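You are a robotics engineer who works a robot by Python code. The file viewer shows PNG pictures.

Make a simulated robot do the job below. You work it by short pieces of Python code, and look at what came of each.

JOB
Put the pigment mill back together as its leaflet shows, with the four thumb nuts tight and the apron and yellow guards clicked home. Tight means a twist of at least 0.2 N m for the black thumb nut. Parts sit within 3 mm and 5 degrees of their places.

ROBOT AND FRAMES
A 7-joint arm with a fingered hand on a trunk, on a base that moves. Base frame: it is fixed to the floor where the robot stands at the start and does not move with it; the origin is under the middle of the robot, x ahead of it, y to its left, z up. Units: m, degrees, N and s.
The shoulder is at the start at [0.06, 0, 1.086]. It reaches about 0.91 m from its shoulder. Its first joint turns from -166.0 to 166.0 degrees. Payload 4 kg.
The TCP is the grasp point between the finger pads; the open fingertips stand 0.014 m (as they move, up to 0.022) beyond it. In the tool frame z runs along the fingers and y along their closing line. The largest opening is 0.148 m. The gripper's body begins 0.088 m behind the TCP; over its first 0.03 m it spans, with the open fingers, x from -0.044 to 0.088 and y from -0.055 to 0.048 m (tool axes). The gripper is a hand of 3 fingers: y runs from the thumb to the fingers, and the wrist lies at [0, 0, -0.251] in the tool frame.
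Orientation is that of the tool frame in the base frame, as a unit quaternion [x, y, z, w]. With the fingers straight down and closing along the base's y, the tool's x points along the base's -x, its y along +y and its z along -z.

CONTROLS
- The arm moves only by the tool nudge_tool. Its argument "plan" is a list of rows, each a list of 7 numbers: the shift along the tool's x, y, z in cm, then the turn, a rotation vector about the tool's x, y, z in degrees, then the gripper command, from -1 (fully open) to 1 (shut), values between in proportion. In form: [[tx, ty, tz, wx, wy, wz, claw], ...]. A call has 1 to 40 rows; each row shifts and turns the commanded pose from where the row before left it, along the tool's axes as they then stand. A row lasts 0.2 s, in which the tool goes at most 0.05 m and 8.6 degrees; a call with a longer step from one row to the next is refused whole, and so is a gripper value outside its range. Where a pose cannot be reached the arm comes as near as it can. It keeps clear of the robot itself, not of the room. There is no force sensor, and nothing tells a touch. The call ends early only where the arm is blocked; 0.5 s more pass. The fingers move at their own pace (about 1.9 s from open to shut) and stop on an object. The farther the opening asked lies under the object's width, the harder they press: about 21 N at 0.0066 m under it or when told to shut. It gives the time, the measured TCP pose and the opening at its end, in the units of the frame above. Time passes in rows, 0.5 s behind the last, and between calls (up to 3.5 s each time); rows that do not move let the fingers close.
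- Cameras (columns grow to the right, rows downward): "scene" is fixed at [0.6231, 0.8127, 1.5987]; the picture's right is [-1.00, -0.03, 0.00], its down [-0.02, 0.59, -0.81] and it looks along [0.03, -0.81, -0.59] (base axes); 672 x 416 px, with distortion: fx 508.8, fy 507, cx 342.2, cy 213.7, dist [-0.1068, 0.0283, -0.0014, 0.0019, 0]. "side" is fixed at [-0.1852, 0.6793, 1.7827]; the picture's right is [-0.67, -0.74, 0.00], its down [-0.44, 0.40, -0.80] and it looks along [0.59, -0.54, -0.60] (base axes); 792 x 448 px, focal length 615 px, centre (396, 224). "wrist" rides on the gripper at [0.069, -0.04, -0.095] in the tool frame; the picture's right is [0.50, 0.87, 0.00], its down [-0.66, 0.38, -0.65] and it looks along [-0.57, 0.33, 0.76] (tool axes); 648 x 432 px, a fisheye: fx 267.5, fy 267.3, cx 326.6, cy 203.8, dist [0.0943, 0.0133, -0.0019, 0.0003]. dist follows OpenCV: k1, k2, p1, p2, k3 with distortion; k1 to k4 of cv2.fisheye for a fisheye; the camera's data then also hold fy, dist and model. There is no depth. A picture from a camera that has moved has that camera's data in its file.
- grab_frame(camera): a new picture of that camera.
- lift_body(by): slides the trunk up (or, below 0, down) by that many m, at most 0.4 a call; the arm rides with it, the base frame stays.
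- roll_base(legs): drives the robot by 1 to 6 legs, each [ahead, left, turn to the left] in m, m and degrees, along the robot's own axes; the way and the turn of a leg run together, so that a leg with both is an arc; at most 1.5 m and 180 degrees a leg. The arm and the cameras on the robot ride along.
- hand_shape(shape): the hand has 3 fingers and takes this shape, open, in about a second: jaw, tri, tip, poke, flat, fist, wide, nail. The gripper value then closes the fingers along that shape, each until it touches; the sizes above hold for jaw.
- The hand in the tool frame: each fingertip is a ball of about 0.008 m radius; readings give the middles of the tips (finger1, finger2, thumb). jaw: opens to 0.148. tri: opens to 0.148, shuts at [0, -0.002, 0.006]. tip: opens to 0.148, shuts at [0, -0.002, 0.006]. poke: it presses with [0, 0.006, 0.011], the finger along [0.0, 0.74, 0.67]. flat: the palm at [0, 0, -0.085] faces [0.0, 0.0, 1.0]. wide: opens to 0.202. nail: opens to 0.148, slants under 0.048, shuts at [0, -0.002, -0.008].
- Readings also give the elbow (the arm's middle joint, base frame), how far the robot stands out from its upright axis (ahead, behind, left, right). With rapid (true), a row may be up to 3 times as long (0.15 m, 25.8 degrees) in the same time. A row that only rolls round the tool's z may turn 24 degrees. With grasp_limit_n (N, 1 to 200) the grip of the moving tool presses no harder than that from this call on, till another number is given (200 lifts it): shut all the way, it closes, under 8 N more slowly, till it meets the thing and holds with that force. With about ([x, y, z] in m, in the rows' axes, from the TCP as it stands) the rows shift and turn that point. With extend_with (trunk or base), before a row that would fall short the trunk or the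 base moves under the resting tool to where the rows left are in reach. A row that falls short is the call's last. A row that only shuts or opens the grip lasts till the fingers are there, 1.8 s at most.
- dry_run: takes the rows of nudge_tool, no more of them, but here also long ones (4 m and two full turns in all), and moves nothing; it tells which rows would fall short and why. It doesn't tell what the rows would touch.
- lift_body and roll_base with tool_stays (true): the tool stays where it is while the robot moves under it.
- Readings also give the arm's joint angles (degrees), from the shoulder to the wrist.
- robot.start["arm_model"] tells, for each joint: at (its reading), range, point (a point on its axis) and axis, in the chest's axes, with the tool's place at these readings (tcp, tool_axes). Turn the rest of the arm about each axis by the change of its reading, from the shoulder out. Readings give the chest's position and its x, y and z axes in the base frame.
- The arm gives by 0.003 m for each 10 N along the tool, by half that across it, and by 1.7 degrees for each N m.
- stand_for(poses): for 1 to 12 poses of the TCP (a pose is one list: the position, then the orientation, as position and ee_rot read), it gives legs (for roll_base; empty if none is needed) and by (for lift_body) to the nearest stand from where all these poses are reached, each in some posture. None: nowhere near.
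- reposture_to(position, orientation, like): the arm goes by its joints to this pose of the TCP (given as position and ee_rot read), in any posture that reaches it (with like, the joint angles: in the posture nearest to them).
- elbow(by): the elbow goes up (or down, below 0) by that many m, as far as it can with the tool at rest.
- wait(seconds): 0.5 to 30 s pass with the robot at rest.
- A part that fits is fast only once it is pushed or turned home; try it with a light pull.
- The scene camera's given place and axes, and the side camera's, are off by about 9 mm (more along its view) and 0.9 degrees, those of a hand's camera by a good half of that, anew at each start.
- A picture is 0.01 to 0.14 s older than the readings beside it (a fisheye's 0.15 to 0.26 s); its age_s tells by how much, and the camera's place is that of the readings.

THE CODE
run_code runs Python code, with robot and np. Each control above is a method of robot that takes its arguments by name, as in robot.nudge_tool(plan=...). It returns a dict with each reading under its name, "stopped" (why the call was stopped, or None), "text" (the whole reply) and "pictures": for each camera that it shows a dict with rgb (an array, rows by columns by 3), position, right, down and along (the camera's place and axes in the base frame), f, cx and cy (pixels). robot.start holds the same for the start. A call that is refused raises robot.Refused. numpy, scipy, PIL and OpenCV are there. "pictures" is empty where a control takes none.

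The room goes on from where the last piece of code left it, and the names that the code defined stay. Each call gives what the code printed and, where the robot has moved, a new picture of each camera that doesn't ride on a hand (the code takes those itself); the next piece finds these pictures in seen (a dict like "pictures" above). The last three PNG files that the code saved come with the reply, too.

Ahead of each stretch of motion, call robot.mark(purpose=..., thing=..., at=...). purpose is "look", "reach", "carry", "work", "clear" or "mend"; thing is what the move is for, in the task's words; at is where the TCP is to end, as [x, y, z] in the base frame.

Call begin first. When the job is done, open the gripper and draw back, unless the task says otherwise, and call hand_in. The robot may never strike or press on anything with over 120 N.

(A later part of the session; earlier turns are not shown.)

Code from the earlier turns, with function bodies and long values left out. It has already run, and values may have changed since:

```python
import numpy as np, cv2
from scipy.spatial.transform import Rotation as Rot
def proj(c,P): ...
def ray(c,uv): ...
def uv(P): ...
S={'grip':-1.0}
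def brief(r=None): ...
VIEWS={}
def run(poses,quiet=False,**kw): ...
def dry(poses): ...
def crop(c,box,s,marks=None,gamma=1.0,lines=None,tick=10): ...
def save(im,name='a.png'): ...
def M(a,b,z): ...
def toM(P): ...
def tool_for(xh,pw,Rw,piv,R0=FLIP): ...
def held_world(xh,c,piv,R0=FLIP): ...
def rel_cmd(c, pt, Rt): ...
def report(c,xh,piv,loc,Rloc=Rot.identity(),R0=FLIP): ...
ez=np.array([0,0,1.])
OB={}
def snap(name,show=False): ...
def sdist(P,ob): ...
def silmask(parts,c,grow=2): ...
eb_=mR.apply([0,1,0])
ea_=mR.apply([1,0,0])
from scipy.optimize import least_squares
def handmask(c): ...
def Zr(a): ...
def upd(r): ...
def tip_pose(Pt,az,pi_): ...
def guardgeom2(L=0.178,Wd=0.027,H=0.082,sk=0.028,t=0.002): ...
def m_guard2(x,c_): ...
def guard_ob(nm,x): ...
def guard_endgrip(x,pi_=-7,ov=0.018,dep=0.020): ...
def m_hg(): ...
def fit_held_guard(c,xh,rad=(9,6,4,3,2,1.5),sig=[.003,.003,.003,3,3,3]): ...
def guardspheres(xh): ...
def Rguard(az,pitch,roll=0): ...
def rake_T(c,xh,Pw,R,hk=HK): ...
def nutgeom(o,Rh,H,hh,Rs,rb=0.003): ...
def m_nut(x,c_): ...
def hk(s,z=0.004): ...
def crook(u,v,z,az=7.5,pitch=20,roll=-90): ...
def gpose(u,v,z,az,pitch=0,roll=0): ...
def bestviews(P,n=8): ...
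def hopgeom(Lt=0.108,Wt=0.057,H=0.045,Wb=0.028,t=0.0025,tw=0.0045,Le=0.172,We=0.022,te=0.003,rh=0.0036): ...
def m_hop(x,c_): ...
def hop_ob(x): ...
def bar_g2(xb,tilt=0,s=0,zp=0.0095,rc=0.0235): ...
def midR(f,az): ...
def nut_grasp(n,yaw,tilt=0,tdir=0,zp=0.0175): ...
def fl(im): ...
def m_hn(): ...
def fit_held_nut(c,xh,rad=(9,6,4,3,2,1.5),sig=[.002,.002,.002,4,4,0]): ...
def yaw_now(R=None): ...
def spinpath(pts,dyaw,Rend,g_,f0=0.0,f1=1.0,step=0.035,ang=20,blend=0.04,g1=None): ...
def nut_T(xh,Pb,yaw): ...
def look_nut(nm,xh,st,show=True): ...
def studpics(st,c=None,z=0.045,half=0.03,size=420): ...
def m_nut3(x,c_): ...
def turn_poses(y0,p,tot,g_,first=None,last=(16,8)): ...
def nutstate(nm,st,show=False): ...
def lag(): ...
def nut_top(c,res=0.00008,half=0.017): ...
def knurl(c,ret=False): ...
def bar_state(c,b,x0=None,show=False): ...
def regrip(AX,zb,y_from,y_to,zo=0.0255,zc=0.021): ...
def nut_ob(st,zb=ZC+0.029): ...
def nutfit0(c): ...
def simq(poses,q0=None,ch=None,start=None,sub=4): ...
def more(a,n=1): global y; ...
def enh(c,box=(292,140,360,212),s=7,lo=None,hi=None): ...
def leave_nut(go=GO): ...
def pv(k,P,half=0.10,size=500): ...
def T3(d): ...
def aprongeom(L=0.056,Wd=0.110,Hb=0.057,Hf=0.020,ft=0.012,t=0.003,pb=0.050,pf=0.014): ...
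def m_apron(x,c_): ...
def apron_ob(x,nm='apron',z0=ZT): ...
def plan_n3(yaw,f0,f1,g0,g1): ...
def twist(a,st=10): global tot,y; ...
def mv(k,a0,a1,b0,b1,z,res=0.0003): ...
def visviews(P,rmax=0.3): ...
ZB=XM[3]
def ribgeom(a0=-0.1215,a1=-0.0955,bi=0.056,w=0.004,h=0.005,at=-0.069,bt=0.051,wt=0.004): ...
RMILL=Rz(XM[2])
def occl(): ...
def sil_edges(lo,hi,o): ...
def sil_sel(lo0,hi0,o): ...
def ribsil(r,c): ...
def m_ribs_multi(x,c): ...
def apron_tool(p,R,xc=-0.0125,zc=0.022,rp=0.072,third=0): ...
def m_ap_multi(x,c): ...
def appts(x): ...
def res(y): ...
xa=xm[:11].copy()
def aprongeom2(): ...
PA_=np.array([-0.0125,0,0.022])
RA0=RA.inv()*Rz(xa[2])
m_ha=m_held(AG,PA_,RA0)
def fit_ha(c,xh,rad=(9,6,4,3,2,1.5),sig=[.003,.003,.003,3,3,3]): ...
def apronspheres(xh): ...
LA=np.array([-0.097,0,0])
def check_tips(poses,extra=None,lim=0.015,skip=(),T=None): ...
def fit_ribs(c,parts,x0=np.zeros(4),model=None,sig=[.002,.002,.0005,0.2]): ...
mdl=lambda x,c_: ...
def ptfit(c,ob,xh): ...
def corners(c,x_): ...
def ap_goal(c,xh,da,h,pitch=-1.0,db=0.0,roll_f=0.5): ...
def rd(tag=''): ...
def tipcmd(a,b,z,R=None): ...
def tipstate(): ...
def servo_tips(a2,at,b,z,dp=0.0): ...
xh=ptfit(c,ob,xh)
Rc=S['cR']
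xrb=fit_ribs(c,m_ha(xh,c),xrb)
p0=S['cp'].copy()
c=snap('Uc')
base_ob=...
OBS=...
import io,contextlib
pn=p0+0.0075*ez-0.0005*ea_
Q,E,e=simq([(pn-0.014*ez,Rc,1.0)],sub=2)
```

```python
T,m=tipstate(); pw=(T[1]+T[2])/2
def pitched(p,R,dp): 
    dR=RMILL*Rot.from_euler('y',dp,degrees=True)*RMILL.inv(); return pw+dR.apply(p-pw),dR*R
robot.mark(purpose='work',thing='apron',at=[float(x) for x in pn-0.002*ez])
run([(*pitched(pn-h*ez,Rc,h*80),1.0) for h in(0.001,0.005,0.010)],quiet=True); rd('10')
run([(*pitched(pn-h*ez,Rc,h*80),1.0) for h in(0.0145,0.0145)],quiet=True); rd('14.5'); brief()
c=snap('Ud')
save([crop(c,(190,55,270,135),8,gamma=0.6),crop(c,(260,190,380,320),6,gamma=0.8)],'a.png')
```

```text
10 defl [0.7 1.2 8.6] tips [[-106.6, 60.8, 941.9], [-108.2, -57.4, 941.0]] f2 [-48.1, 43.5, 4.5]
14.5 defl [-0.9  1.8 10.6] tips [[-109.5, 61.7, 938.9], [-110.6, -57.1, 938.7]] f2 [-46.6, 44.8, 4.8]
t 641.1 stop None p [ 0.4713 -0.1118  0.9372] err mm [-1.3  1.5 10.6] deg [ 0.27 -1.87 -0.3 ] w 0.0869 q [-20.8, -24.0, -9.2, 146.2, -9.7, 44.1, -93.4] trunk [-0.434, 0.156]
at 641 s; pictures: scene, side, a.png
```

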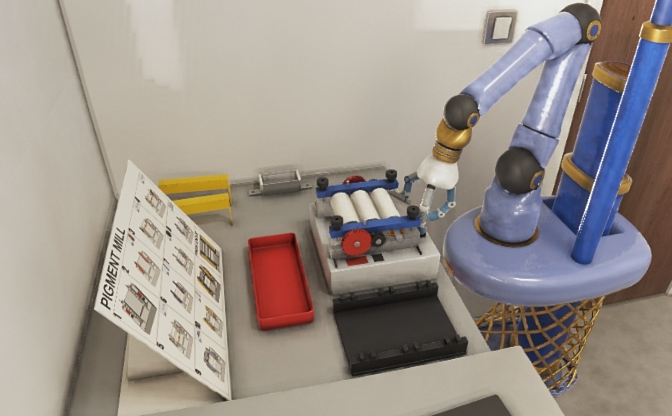

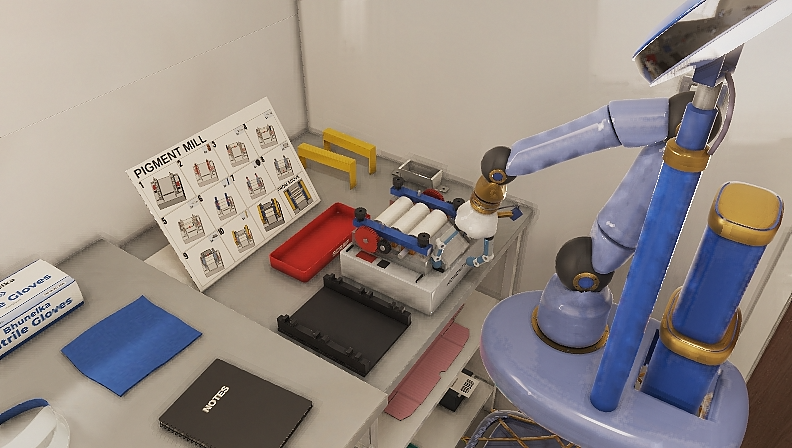

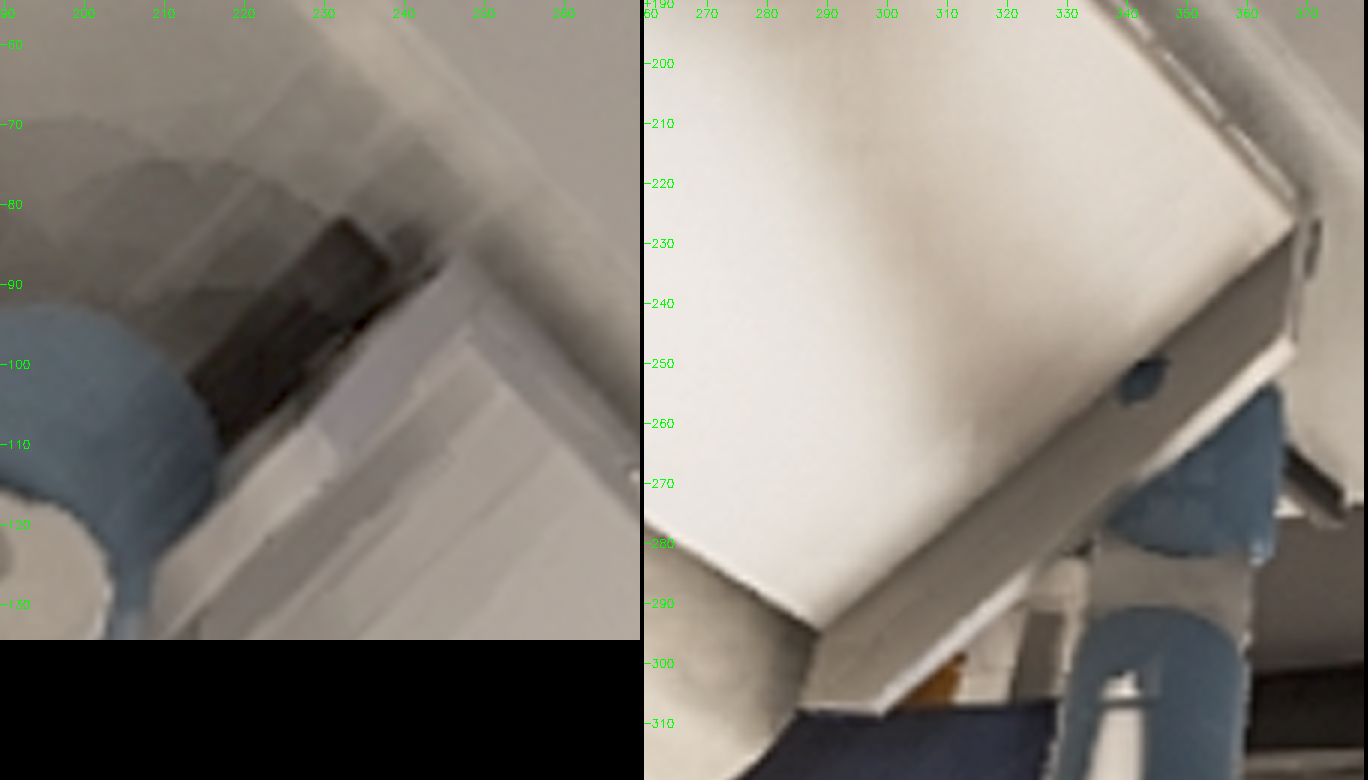

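```python
run([(*pitched(pn-h*ez,Rc,max(h-0.002,0)*80),1.0) for h in(0.008,0.002)],quiet=True); rd('neutral'); print(S['p'])
for h in(0.0005,-0.001,-0.0025):
    run([(pn-h*ez,Rc,1.0)],quiet=True); rd(h); print(S['p'])
    if S['p'][2]-S['cp'][2]<-0.0017: break
c=snap('Ue')
save([crop(c,(190,55,270,135),8,gamma=0.6),crop(c,(260,190,380,320),6,gamma=0.8)],'a.png')
```

```text
neutral defl [-0.  1.  1.] tips [[-109.9, 60.5, 942.0], [-109.6, -57.9, 940.5]] f2 [-44.9, 45.1, 3.9]
[ 0.4727 -0.1122  0.9396]
0.0005 defl [0.1 0.2 1. ] tips [[-109.9, 59.7, 943.4], [-109.4, -58.7, 941.9]] f2 [-44.9, 45.1, 3.9]
[ 0.473  -0.113   0.9411]
-0.001 defl [-0.6  0.4  0.9] tips [[-110.7, 60.0, 944.7], [-109.9, -58.4, 943.7]] f2 [-44.9, 45.1, 3.9]
[ 0.4723 -0.1129  0.9425]
-0.0025 defl [-1.   0.4  0.4] tips [[-111.2, 59.9, 945.7], [-110.3, -58.5, 944.5]] f2 [-44.9, 45.1, 3.9]
[ 0.4719 -0.1131  0.9435]
at 643 s; pictures: scene, side, a.png
```

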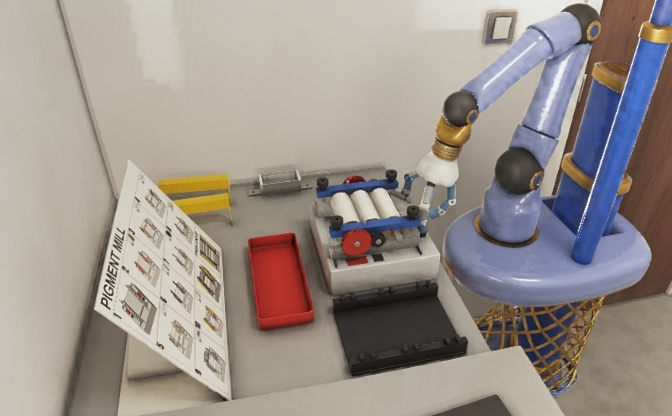

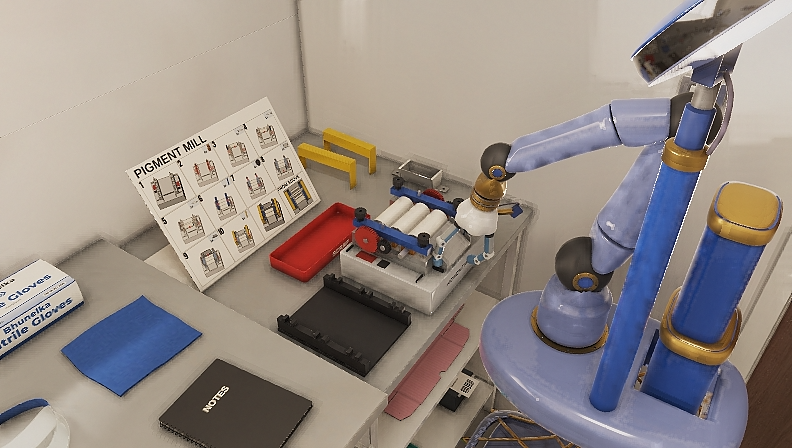

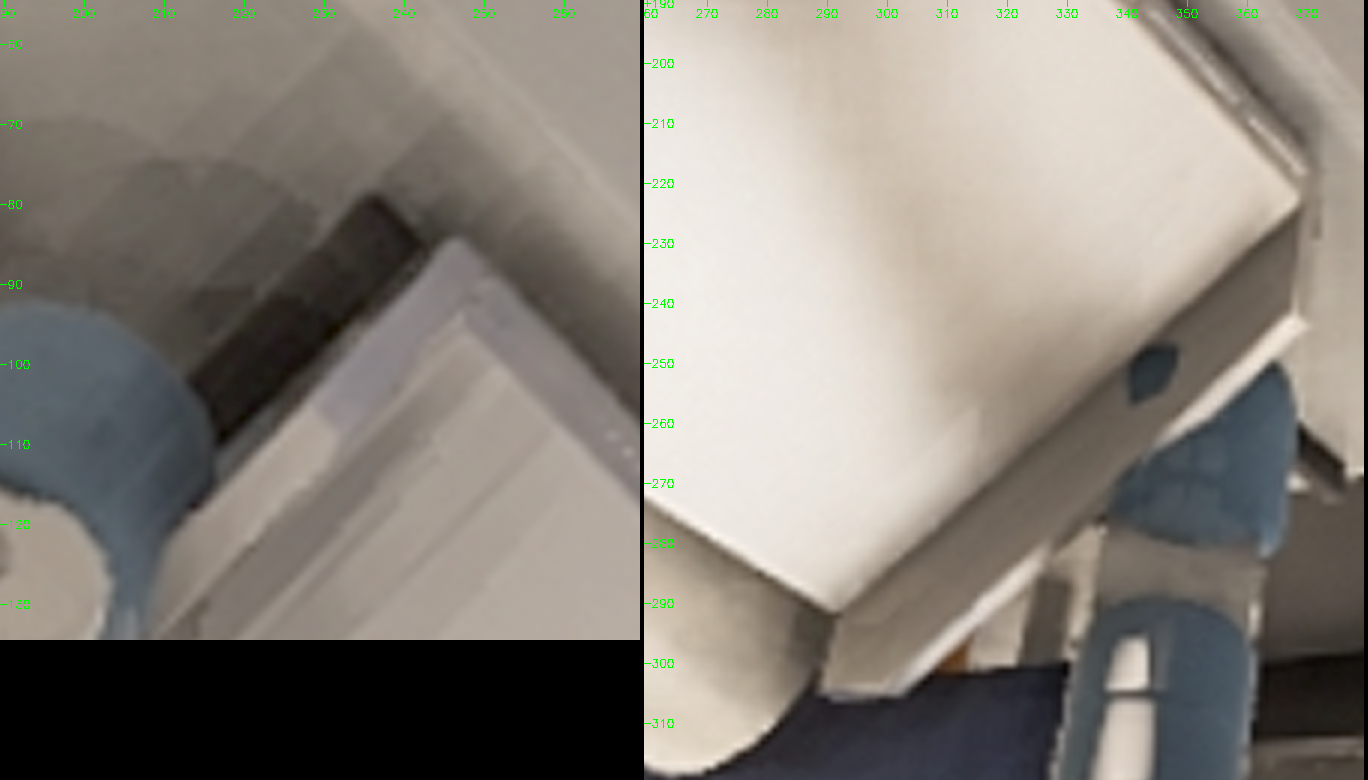

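```python
robot.mark(purpose='mend',thing='apron',at=[float(x) for x in S['cp']+0.042*ez])
p0=S['cp'].copy(); Rc=S['cR']; ps=[(p0+h*ez,Rc,1.0) for h in(0.006,0.016,0.028,0.038,0.042,0.042)]; check_tips(ps,apronspheres(xh),lim=0.008)
run(ps,quiet=True); rd('up')
c=snap('Uf'); xrb=fit_ribs(c,m_ha(xh,c),xrb); brief()
save([crop(c,(190,35,290,135),7,gamma=0.6),crop(c,(260,180,400,320),6,gamma=0.8)],'a.png'); save(cv2.resize(c['rgb'],None,fx=2,fy=2,interpolation=cv2.INTER_CUBIC),'b.png')
```

```text
clearance mm {'base': (7.7, 0), 'cheekL': (5.2, 0), 'cheekR': (5.2, 0), 'seatR2': (3.9, 0), 'barLs': (4.0, 0), 'barRs': (6.5, 3), 'NFL': (6.4, 2), 'rib0': (3.0, 0), 'rib1': (3.2, 0), 'rib2': (4.2, 0)}
up defl [-0.6 -0.5 -0.4] tips [[-110.7, 59.0, 987.0], [-109.9, -60.6, 984.9]] f2 [-44.9, 45.1, 3.9]
ribs [-0.51 -0.31  2.52] 0.14 [0.21 0.31 0.19] (66, 0.09739636662778856)
t 644.6 stop None p [ 0.4725 -0.1138  0.9847] err mm [-0.5 -0.6 -0.4] deg [ 0.2  -0.32 -0.37] w 0.0874 q [-21.3, -27.9, -8.9, 139.3, -8.6, 55.2, -94.4] trunk [-0.434, 0.156]
at 645 s; pictures: scene, side, a.png, b.png
```

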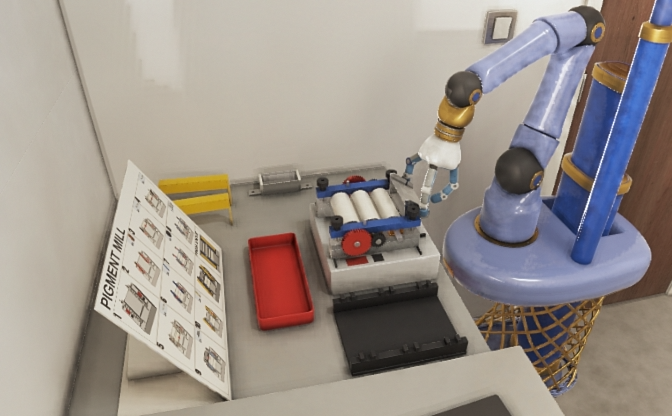

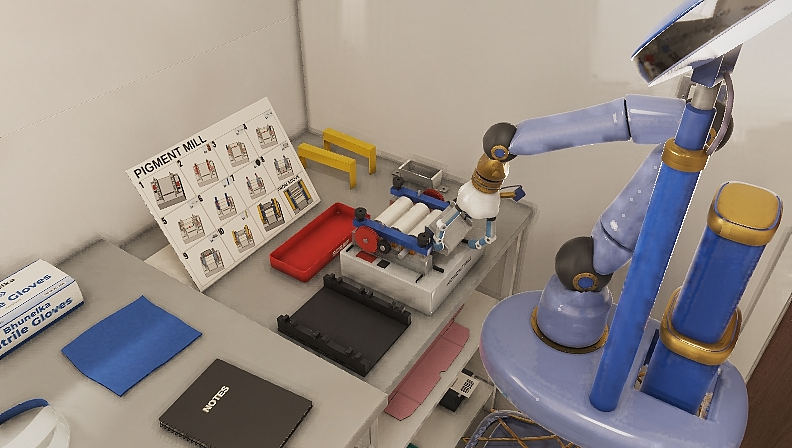

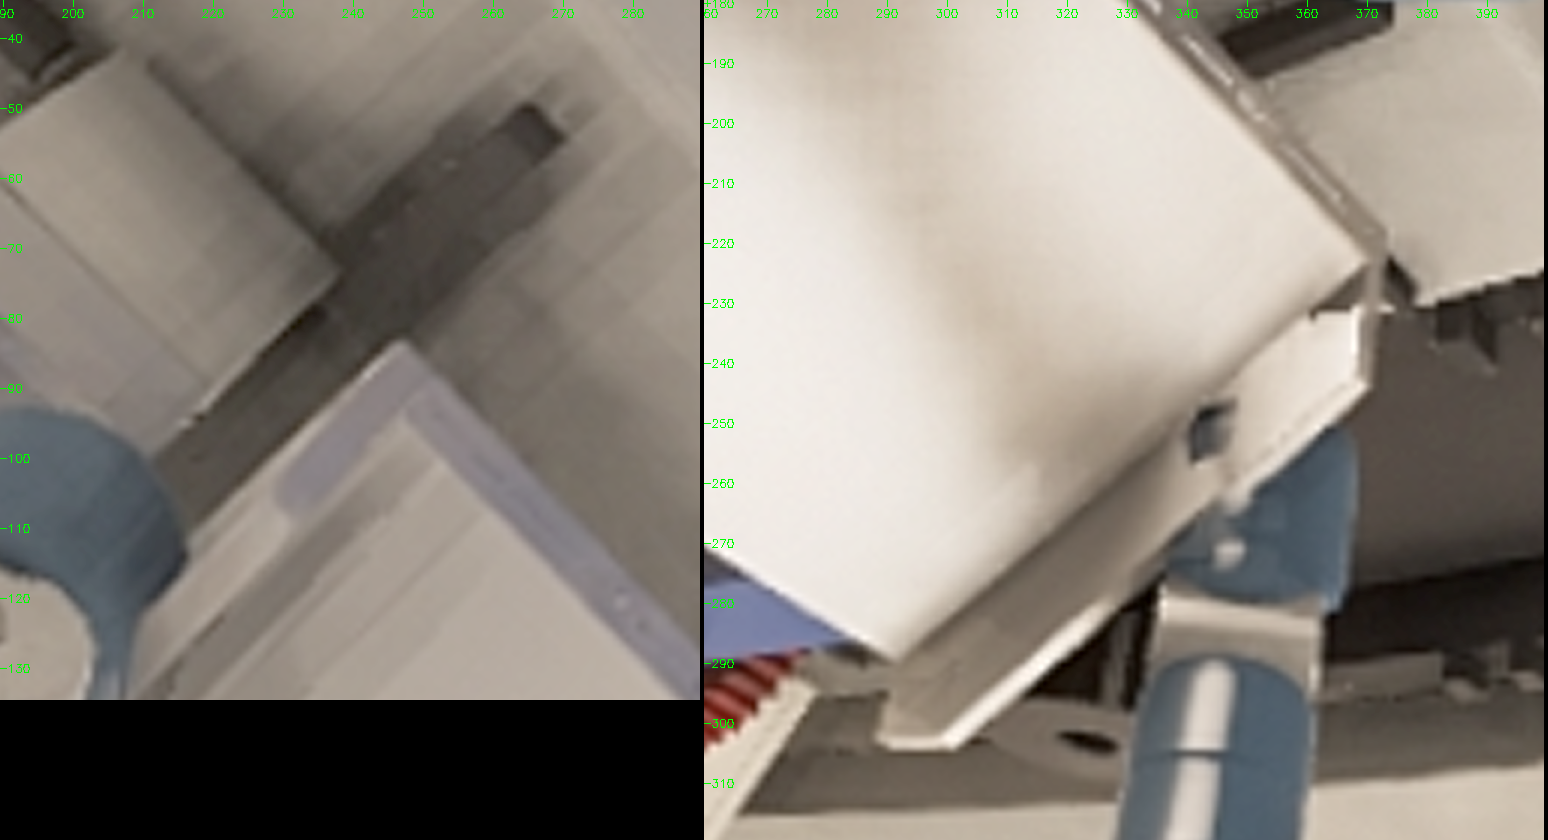

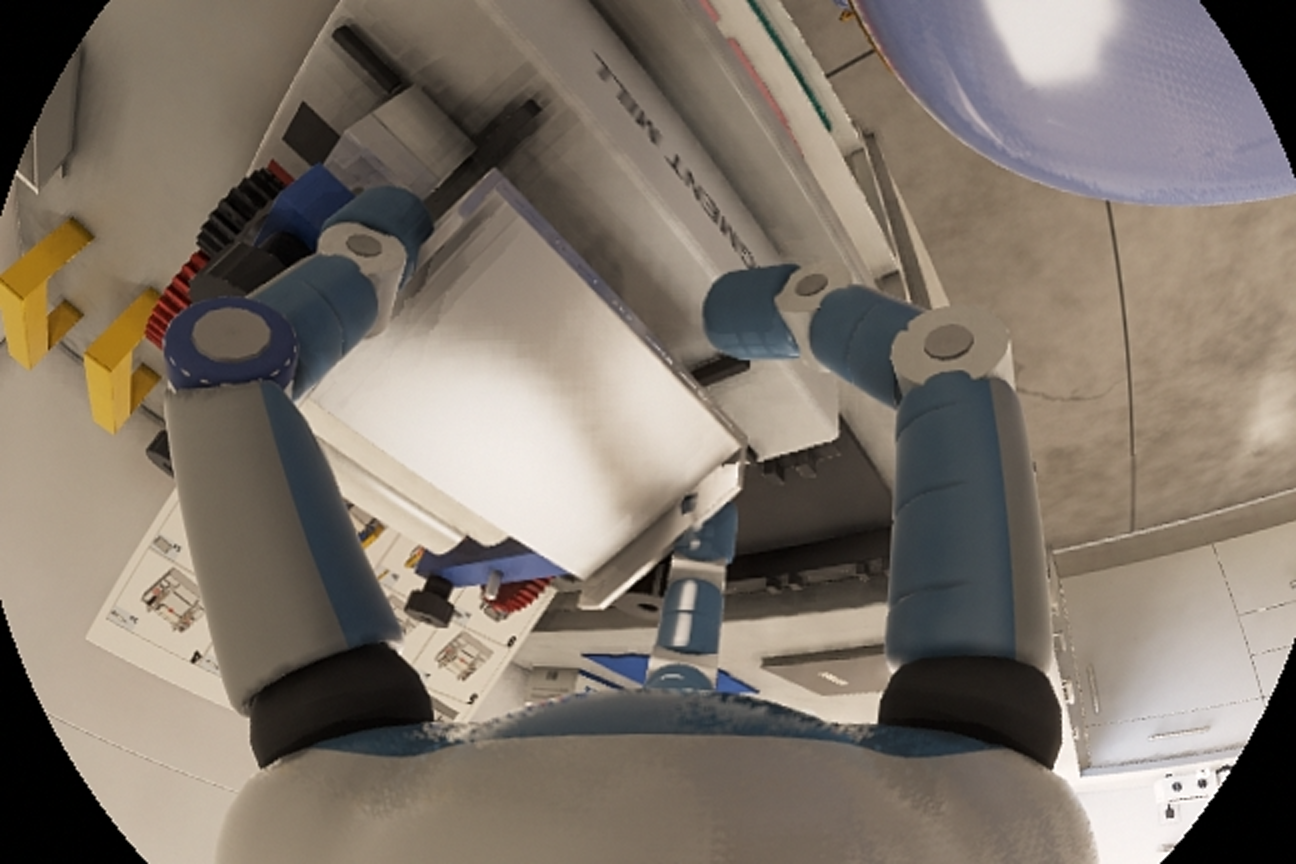

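```python
ob={'nbf':(246.5,83),'ntf_o':(228.3,105),'ntf_i':(231.3,109),'npf':(246.5,94.5),'fpf':(369.7,222.7),'ftf_o':(370.3,244),'fk_o':(301.7,304.3),'ftb_o':(288.3,303.3),'fpb':(291.7,289.5)}
xh=ptfit(c,ob,xh); c['mill']=(M(-0.0005,0.0005,ZB+0.0007),RMILL*Zr(0.15)); d=report(c,xh,PA_,LA,R0=RA0); corners(c,xh)
def ap_goal2(c,xh,a,b,h,pitch=0.0,yaw=0.0):
    mp,mR=c['mill']; return rel_cmd(c,*tool_for(xh,mp+mR.apply([a,b,h]),mR*Rot.from_euler('ZY',[yaw,pitch],degrees=True),PA_,RA0))
pc,Rc=ap_goal2(c,xh,-0.0990,-0.0002,0.0125,pitch=0.3); print((pc-S['cp'])*1000,(Rc*S['cR'].inv()).as_rotvec(degrees=True))
robot.mark(purpose='carry',thing='apron',at=[float(x) for x in pc-0.012*ez])
hh=S['cp'][2]-pc[2]
run([(pc+h*ez,Rc,1.0) for h in(hh-0.002,hh*0.75,hh*0.5,hh*0.25,0.003,0,0)],quiet=True); rd('over ribs')
c=snap('Ug'); xrb=fit_ribs(c,m_ha(xh,c),xrb); corners(c,xh)
save([crop(c,(190,55,270,135),8,gamma=0.6),crop(c,(260,190,380,320),6,gamma=0.8)],'a.png')
```

```text
[ 2.2 -0.7 -0.9  0.1  0.6  0.4 -1.6  0.1  0.   0.7 -0.7 -0.9 -0.7 -0.8  1.8  0.8 -0.6  0.5]
part vs seat mm [-2.25 -0.01 43.79] deg [0.21 1.24 0.43]
{'nbf': [-126.8, -54.2, 44.2], 'nbb': [-70.9, -53.7, 43.0], 'fbf': [-127.6, 53.7, 44.6], 'fbb': [-71.7, 54.1, 43.4], 'npb': [-69.9, -51.3, 90.9], 'fpb': [-70.6, 51.4, 91.3]}
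[ -0.1015   0.1327 -31.8894] [ 0.0379 -0.9686 -0.4334]
over ribs defl [0.4 1.  1. ] tips [[-109.7, 60.7, 956.4], [-109.0, -59.0, 955.0]] f2 [-44.9, 45.1, 3.9]
ribs [-0.67  0.52  1.74] 0.14 [0.2  0.23 0.28] (83, 0.21904150619732432)
{'nbf': [-125.9, -53.8, 12.7], 'nbb': [-70.0, -53.4, 12.0], 'fbf': [-126.7, 54.0, 12.6], 'fbb': [-70.8, 54.4, 11.9], 'npb': [-69.5, -50.8, 59.9], 'fpb': [-70.2, 51.9, 59.8]}
at 646 s; pictures: scene, side, a.png
```

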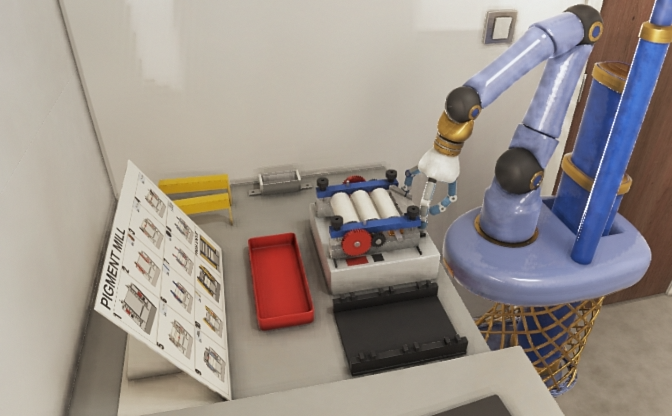

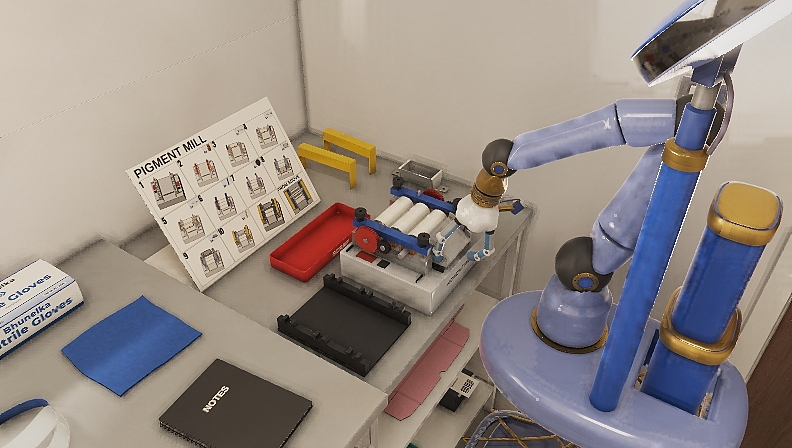

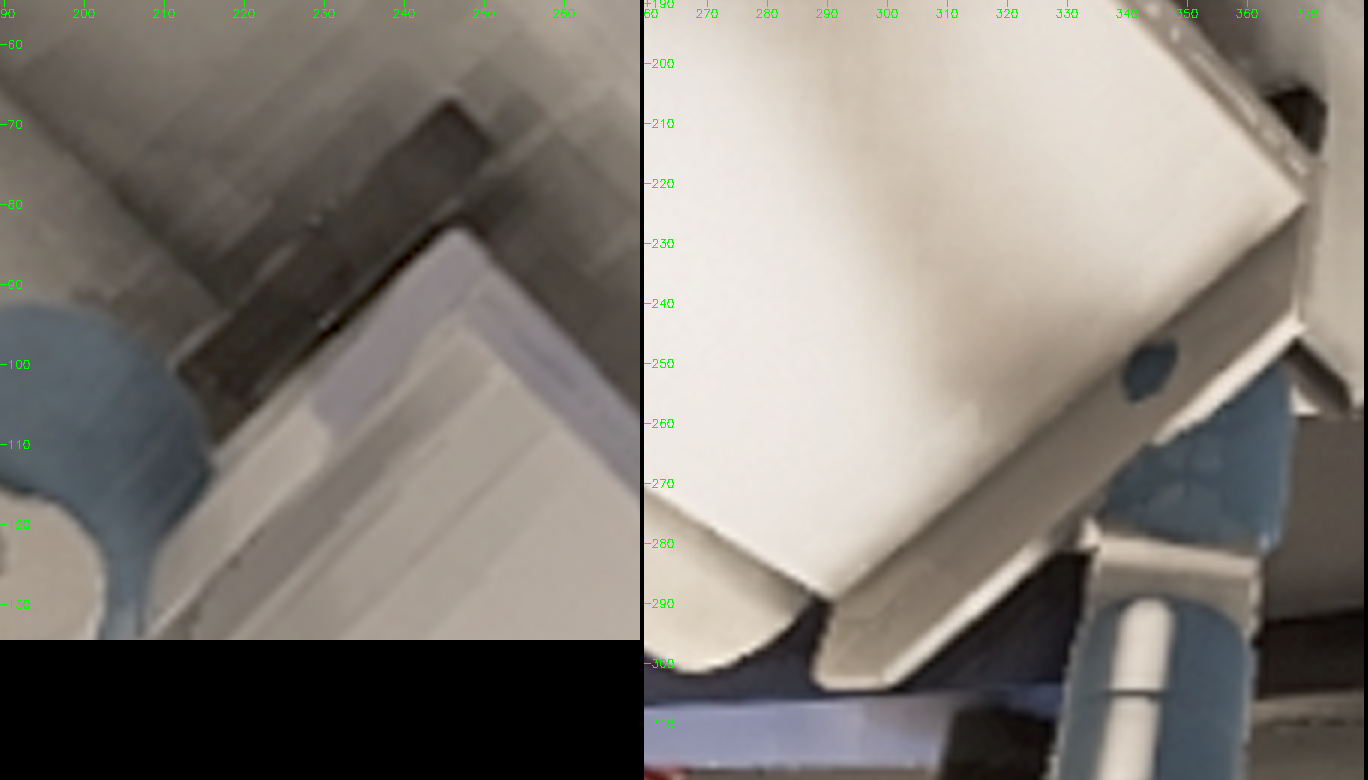

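```python
pc=S['cp']-0.0007*ea_-0.0002*eb_; Rc=S['cR']
robot.mark(purpose='work',thing='apron',at=[float(x) for x in pc-0.014*ez])
run([(pc-h*ez,Rc,1.0) for h in(0.001,0.003,0.005,0.007,0.0085)],quiet=True); rd(-8.5); T,m=tipstate()
if (m[1,2]+m[2,2])/2<0.9478:
    for h in(0.011,0.0135,0.016):
        run([(pc-h*ez,Rc,1.0)],quiet=True); rd(-h)
c=snap('Uh'); xrb=fit_ribs(c,m_ha(xh,c),xrb); corners(c,xh)
save([crop(c,(190,55,270,135),8,gamma=0.6),crop(c,(260,190,380,320),6,gamma=0.8)],'a.png')
```

```text
-8.5 defl [-0.3  0.4 -0.6] tips [[-109.6, 58.8, 946.6], [-110.4, -59.7, 944.9]] f2 [-45.9, 43.5, 4.0]
-0.011 defl [-0.7  2.5  0.9] tips [[-110.0, 60.9, 945.6], [-110.8, -57.6, 943.9]] f2 [-45.9, 43.5, 4.0]
-0.0135 defl [-0.1  2.1  1. ] tips [[-109.7, 60.6, 943.3], [-109.9, -57.9, 941.4]] f2 [-45.9, 43.5, 4.0]
-0.016 defl [-0.3  1.1  1.6] tips [[-109.0, 60.7, 941.6], [-110.0, -58.9, 939.3]] f2 [-47.1, 44.2, 4.3]
ribs [-0.87  0.76  1.7 ] 0.13 [0.44 0.4  0.49] (46, 0.20946763432424098)
{'nbf': [-126.4, -53.8, -3.0], 'nbb': [-70.5, -53.1, -3.5], 'fbf': [-127.6, 54.1, -2.6], 'fbb': [-71.7, 54.8, -3.1], 'npb': [-70.1, -50.7, 44.4], 'fpb': [-71.3, 52.0, 44.8]}
at 649 s; pictures: scene, side, a.png
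```

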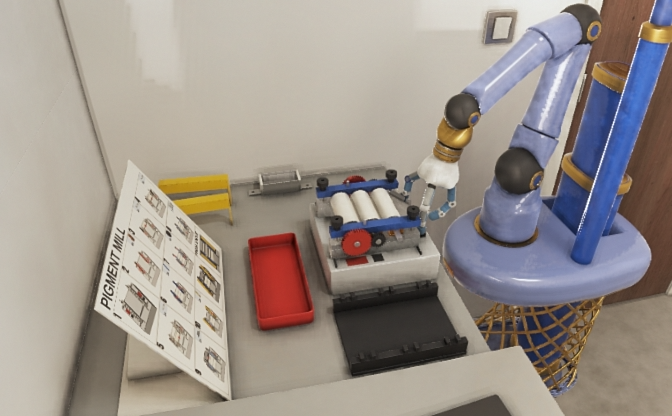

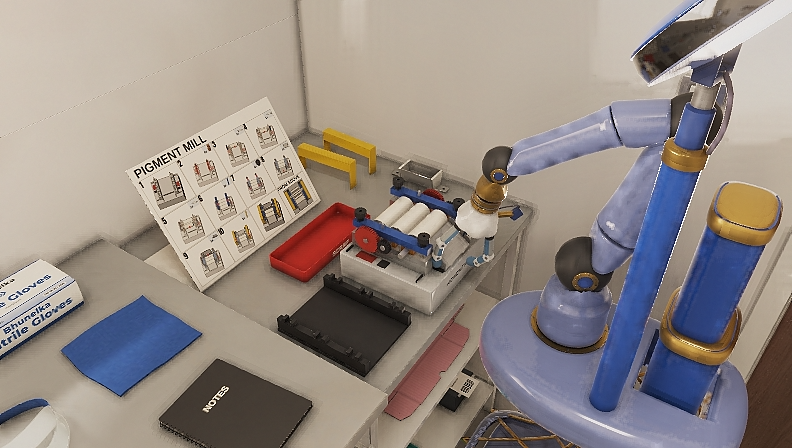

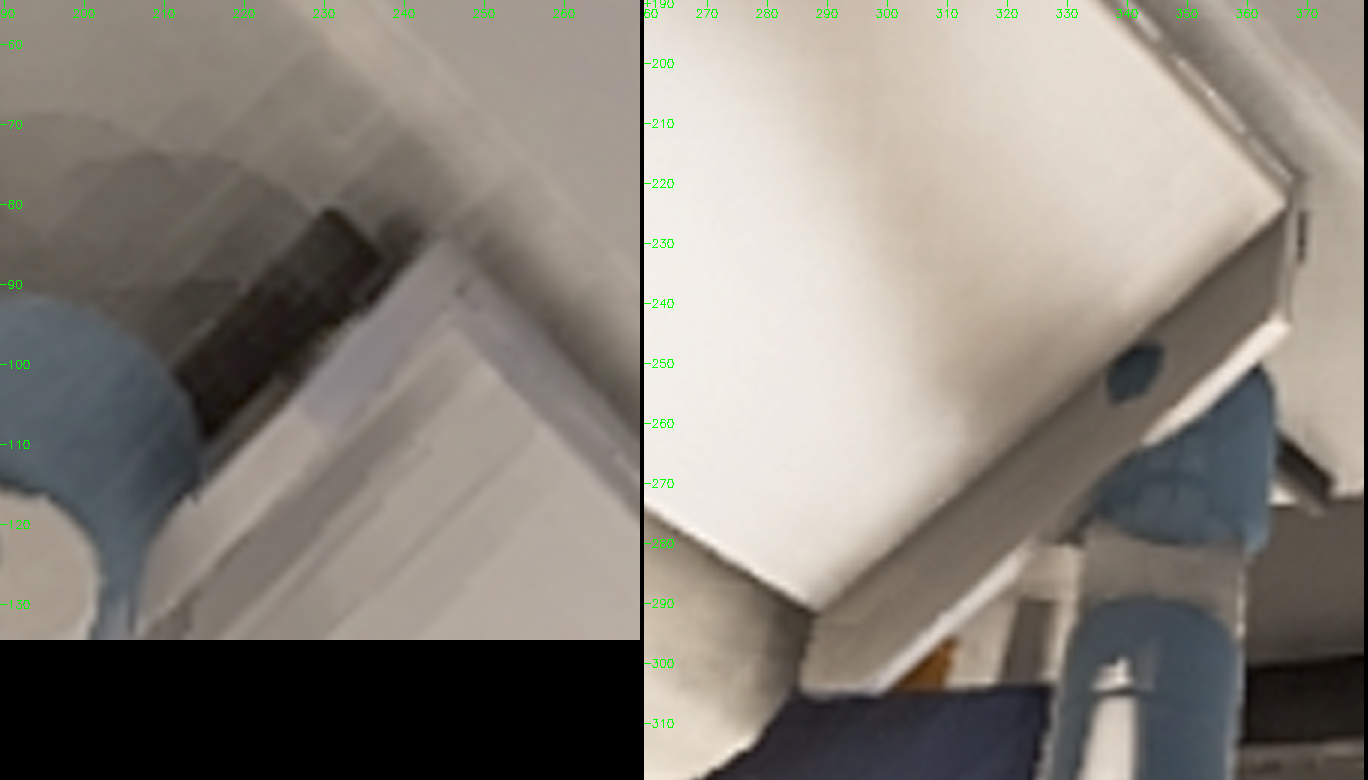

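```python
run([(pc-h*ez,Rc,1.0) for h in(0.019,0.022,0.022)],quiet=True); rd('press'); print(S['p'])
run([(pc-h*ez,Rc,1.0) for h in(0.018,0.0142)],quiet=True); rd('neutral'); print(S['p'])
for h in(0.0128,0.0114,0.010):
    run([(pc-h*ez,Rc,1.0)],quiet=True); rd(h); print(S['p'])
    if S['p'][2]-S['cp'][2]<-0.0016: break
c=snap('Ui')
save([crop(c,(190,55,270,135),8,gamma=0.6),crop(c,(260,190,380,320),6,gamma=0.8)],'a.png')
```

```text
press defl [-0.5  0.3  7.3] tips [[-109.2, 59.8, 941.5], [-110.4, -59.8, 939.4]] f2 [-47.1, 44.2, 4.3]
[ 0.4717 -0.1133  0.9385]
neutral defl [-0.6  0.1  0.2] tips [[-109.4, 59.7, 942.1], [-110.2, -59.9, 939.9]] f2 [-47.1, 44.2, 4.3]
[ 0.4717 -0.1135  0.9392]
0.0128 defl [-0.1 -0.4 -0.2] tips [[-108.7, 59.2, 942.8], [-109.8, -60.4, 940.8]] f2 [-47.1, 44.2, 4.3]
[ 0.4723 -0.1138  0.9402]
0.0114 defl [-0.7  0.9  1.4] tips [[-109.1, 60.4, 945.7], [-110.8, -59.2, 943.9]] f2 [-47.1, 44.2, 4.3]
[ 0.4713 -0.1127  0.9432]
0.01 defl [-1.9  1.5  0.7] tips [[-110.3, 60.9, 946.3], [-112.0, -58.7, 944.5]] f2 [-47.1, 44.2, 4.3]
[ 0.47   -0.1125  0.9439]
at 652 s; pictures: scene, side, a.png
```

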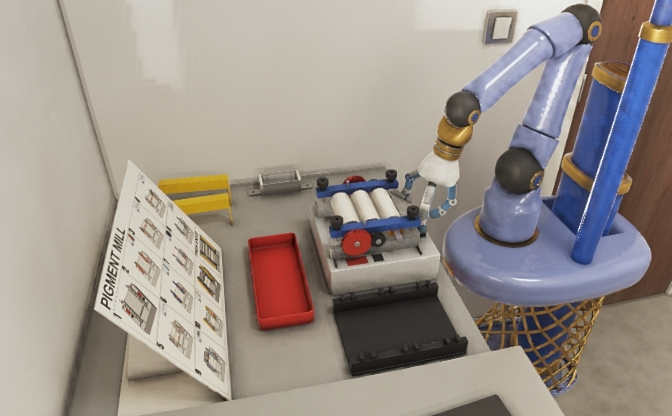

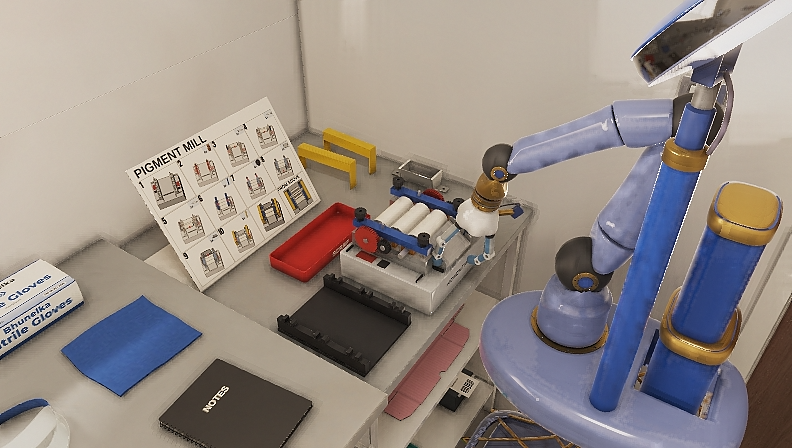

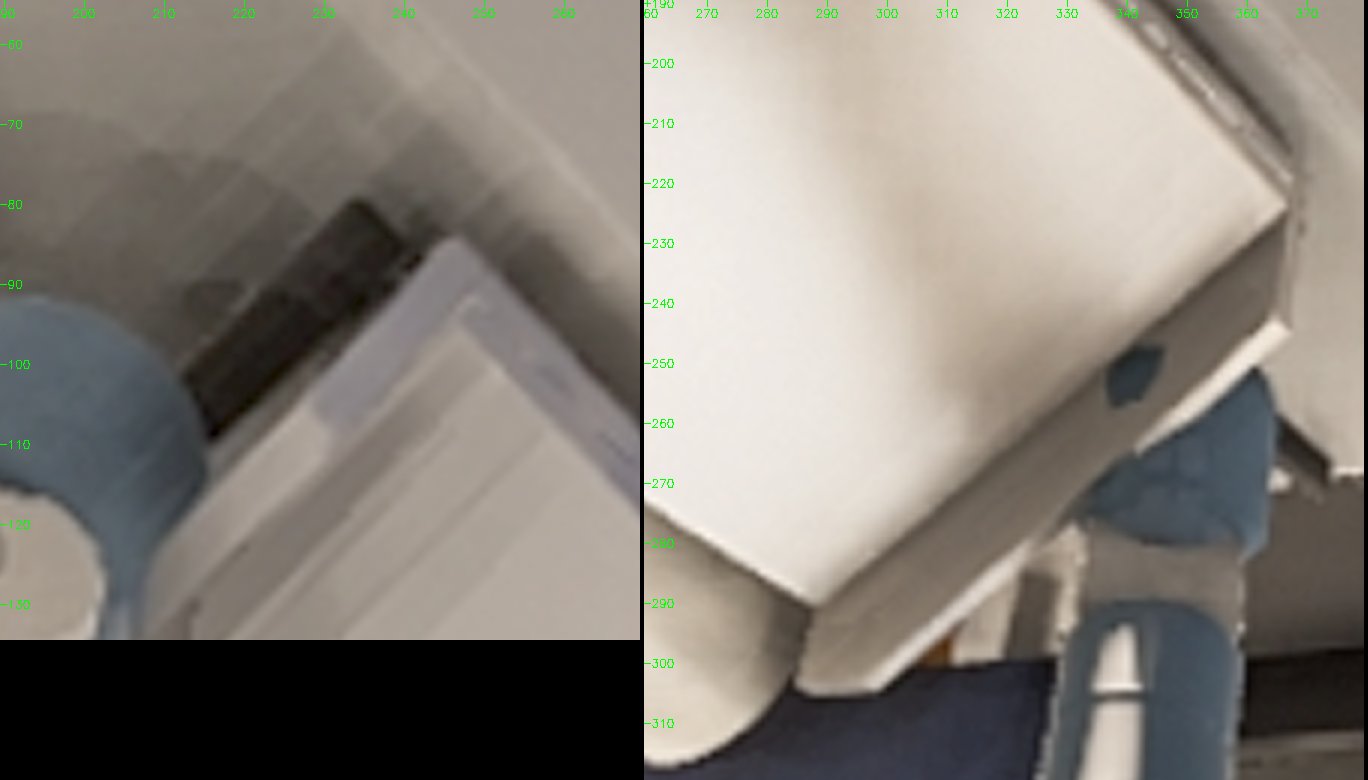

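```python
def raycast(c,q,keys,tmax=0.8):
    D=np.array([np.ravel(ray(c,x)) for x in q]); D/=np.linalg.norm(D,axis=1)[:,None]; t=np.full(len(q),0.03)
    for _ in range(60):
        P=c['position']+D*t[:,None]; d=np.min([sdist(P,OB[k]) for k in keys],0); t=np.minimum(t+np.maximum(d,0),tmax)
    return c['position']+D*t[:,None],(d<2e-4)&(t<tmax)
KEYS=['base','cheekL','cheekR','barLs','barRs','NFL','NFR','NRL','NRR','rib0','rib1','table','leaf','cradle','bench']
def campose(ref,c,parts_ref):
    g0=cv2.cvtColor(ref['rgb'],cv2.COLOR_RGB2GRAY); g1=cv2.cvtColor(c['rgb'],cv2.COLOR_RGB2GRAY)
    hp=lambda g:np.clip((g.astype(np.float32)/(cv2.GaussianBlur(g.astype(np.float32),(0,0),6)+8))*128,0,255).astype(np.uint8); g0,g1=hp(g0),hp(g1)
    ref.pop('hm',None); m=handmask(ref)&~silmask(parts_ref,ref,6); m=cv2.erode(m.astype(np.uint8),np.ones((11,11)))
    yy,xx=np.mgrid[:432,:648]; m[np.hypot(xx-326,yy-204)>305]=0
    q=cv2.goodFeaturesToTrack(g0,400,0.03,5,mask=m,blockSize=5).reshape(-1,2); P,ok=raycast(ref,q,KEYS)
    far=~ok; D=P-ref['position']; P[far]=ref['position']+D[far]/np.linalg.norm(D[far],axis=1)[:,None]*1.3
    q1=proj(c,P).astype(np.float32); q1,st,er=cv2.calcOpticalFlowPyrLK(g0,g1,q.reshape(-1,1,2),q1.reshape(-1,1,2),winSize=(11,11),maxLevel=1,flags=cv2.OPTFLOW_USE_INITIAL_FLOW); q1=q1.reshape(-1,2); k=st.ravel()>0; P,q1=P[k],q1[k]
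    def res(y):
        Rr=Rot.from_rotvec(y[3:]); return (proj(c,Rr.inv().apply(P-c['P']-y[:3])+c['P'])-q1).ravel()
    so=least_squares(res,np.zeros(6),loss='cauchy',f_scale=0.2,x_scale=[.001]*3+[.005]*3)
    return so.x,len(P),np.median(np.abs(so.fun))
ref=VIEWS['Tz']; pr_=m_ha(xh,ref)
for k in ['To','Tq','Tr','Ts','Tt','Tu','Tv','Tw','Tx','Ty','Tz','Ua','Ub','Uc','Ud','Ue','Ug','Uh','Ui']:
    cc=VIEWS[k]; y,n,e=campose(ref,cc,pr_); Pt=cc['P']+y[:3]
    print(k,'read defl',np.round(uv(cc['P']-cc['cp'])*1000,1),'true defl',np.round(uv(Pt-cc['cp'])*1000,2),'true z',round(Pt[2]*1000,2),'cmd z',round(cc['cp'][2]*1000,1),n,round(e,2))
```

```text
To read defl [-1.5  0.1 -0.1] true defl [-1.29  0.04 -1.83] true z 951.6 cmd z 953.4 171 0.64
Tq read defl [-2.   0.9 -0.3] true defl [-2.04  1.21 -0.68] true z 954.78 cmd z 955.5 169 1.35
Tr read defl [-0.9 -0.   0.2] true defl [-0.95  0.77 -1.01] true z 951.55 cmd z 952.6 171 0.7
Ts read defl [-0.5  0.4  0. ] true defl [-0.98  0.65 -0.33] true z 944.83 cmd z 945.2 171 0.31
Tt read defl [ 0.3 -0.7  3. ] true defl [-0.46  0.02  3.01] true z 939.67 cmd z 936.7 171 0.58
Tu read defl [ 0.5 -0.1 -1.7] true defl [ 0.24 -0.17 -3.21] true z 939.95 cmd z 943.2 171 0.41
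Tv read defl [ 0.2 -0.3 -0.3] true defl [-0.7  -0.33 -0.98] true z 943.69 cmd z 944.7 171 0.42
Tw read defl [-1.5  0.9  0.2] true defl [-1.08  0.71 -0.22] true z 953.45 cmd z 953.7 171 0.84
Tx read defl [-0.5  1.3 -0.2] true defl [-0.58  1.74 -0.44] true z 950.63 cmd z 951.1 171 0.58
Ty read defl [-1.9  0.6  1.6] true defl [-1.05  0.86  1.02] true z 947.1 cmd z 946.1 171 0.35
Tz read defl [-0.5  0.9 -0.3] true defl [-0.46  0.85 -0.27] true z 944.31 cmd z 944.6 171 0.0
Ua read defl [-0.3  0.6  6. ] true defl [-0.97  0.79  5.76] true z 938.84 cmd z 933.1 171 0.49
Ub read defl [-0.4  1.2 -0.5] true defl [-1.17  0.77 -1.65] true z 939.73 cmd z 941.4 171 0.51
Uc read defl [-1.3  1.1  0.2] true defl [-0.92  0.83 -2.01] true z 940.67 cmd z 942.7 171 0.46
Ud read defl [ 0.4  1.  10.9] true defl [ 0.06  0.45 10.88] true z 937.51 cmd z 926.6 171 0.6
Ue read defl [-0.4  0.4  0.3] true defl [-0.51  0.22 -0.79] true z 942.29 cmd z 943.1 171 0.42
Ug read defl [-0.1  0.9  1.2] true defl [-0.37  1.22  1.05] true z 954.24 cmd z 953.2 171 0.71
Uh read defl [-0.4  1.3  1.7] true defl [-0.73  1.34  1.52] true z 938.71 cmd z 937.2 171 0.76
Ui read defl [-1.6  0.8  0.6] true defl [-1.64  0.64 -0.44] true z 942.75 cmd z 943.2 171 0.72
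at 652 s; pictures: none, as the robot has not moved
```

```python
robot.mark(purpose='mend',thing='apron',at=[float(x) for x in pc])
run([(pc+h*ez,Rc,1.0) for h in(-0.004,0.006,0.015,0.018,0.012,0.004,0.0,0.0,0.0)],quiet=True); rd('over ribs')
c=snap('Uj'); xrb=fit_ribs(c,m_ha(xh,c),xrb); corners(c,xh)
save([crop(c,(190,55,270,135),8,gamma=0.6),crop(c,(260,190,380,320),6,gamma=0.8)],'a.png')
```

```text
over ribs defl [-1.2  0.9  0.7] tips [[-109.6, 60.3, 956.5], [-111.2, -59.3, 954.4]] f2 [-47.1, 44.2, 4.3]
ribs [-0.46  0.86  2.  ] 0.18 [0.26 0.25 0.37] (63, 0.20579997627153618)
{'nbf': [-127.8, -53.9, 12.3], 'nbb': [-71.9, -53.5, 11.6], 'fbf': [-128.5, 54.0, 12.3], 'fbb': [-72.6, 54.4, 11.6], 'npb': [-71.3, -51.0, 59.5], 'fpb': [-72.0, 51.8, 59.5]}
at 654 s; pictures: scene, side, a.png
```

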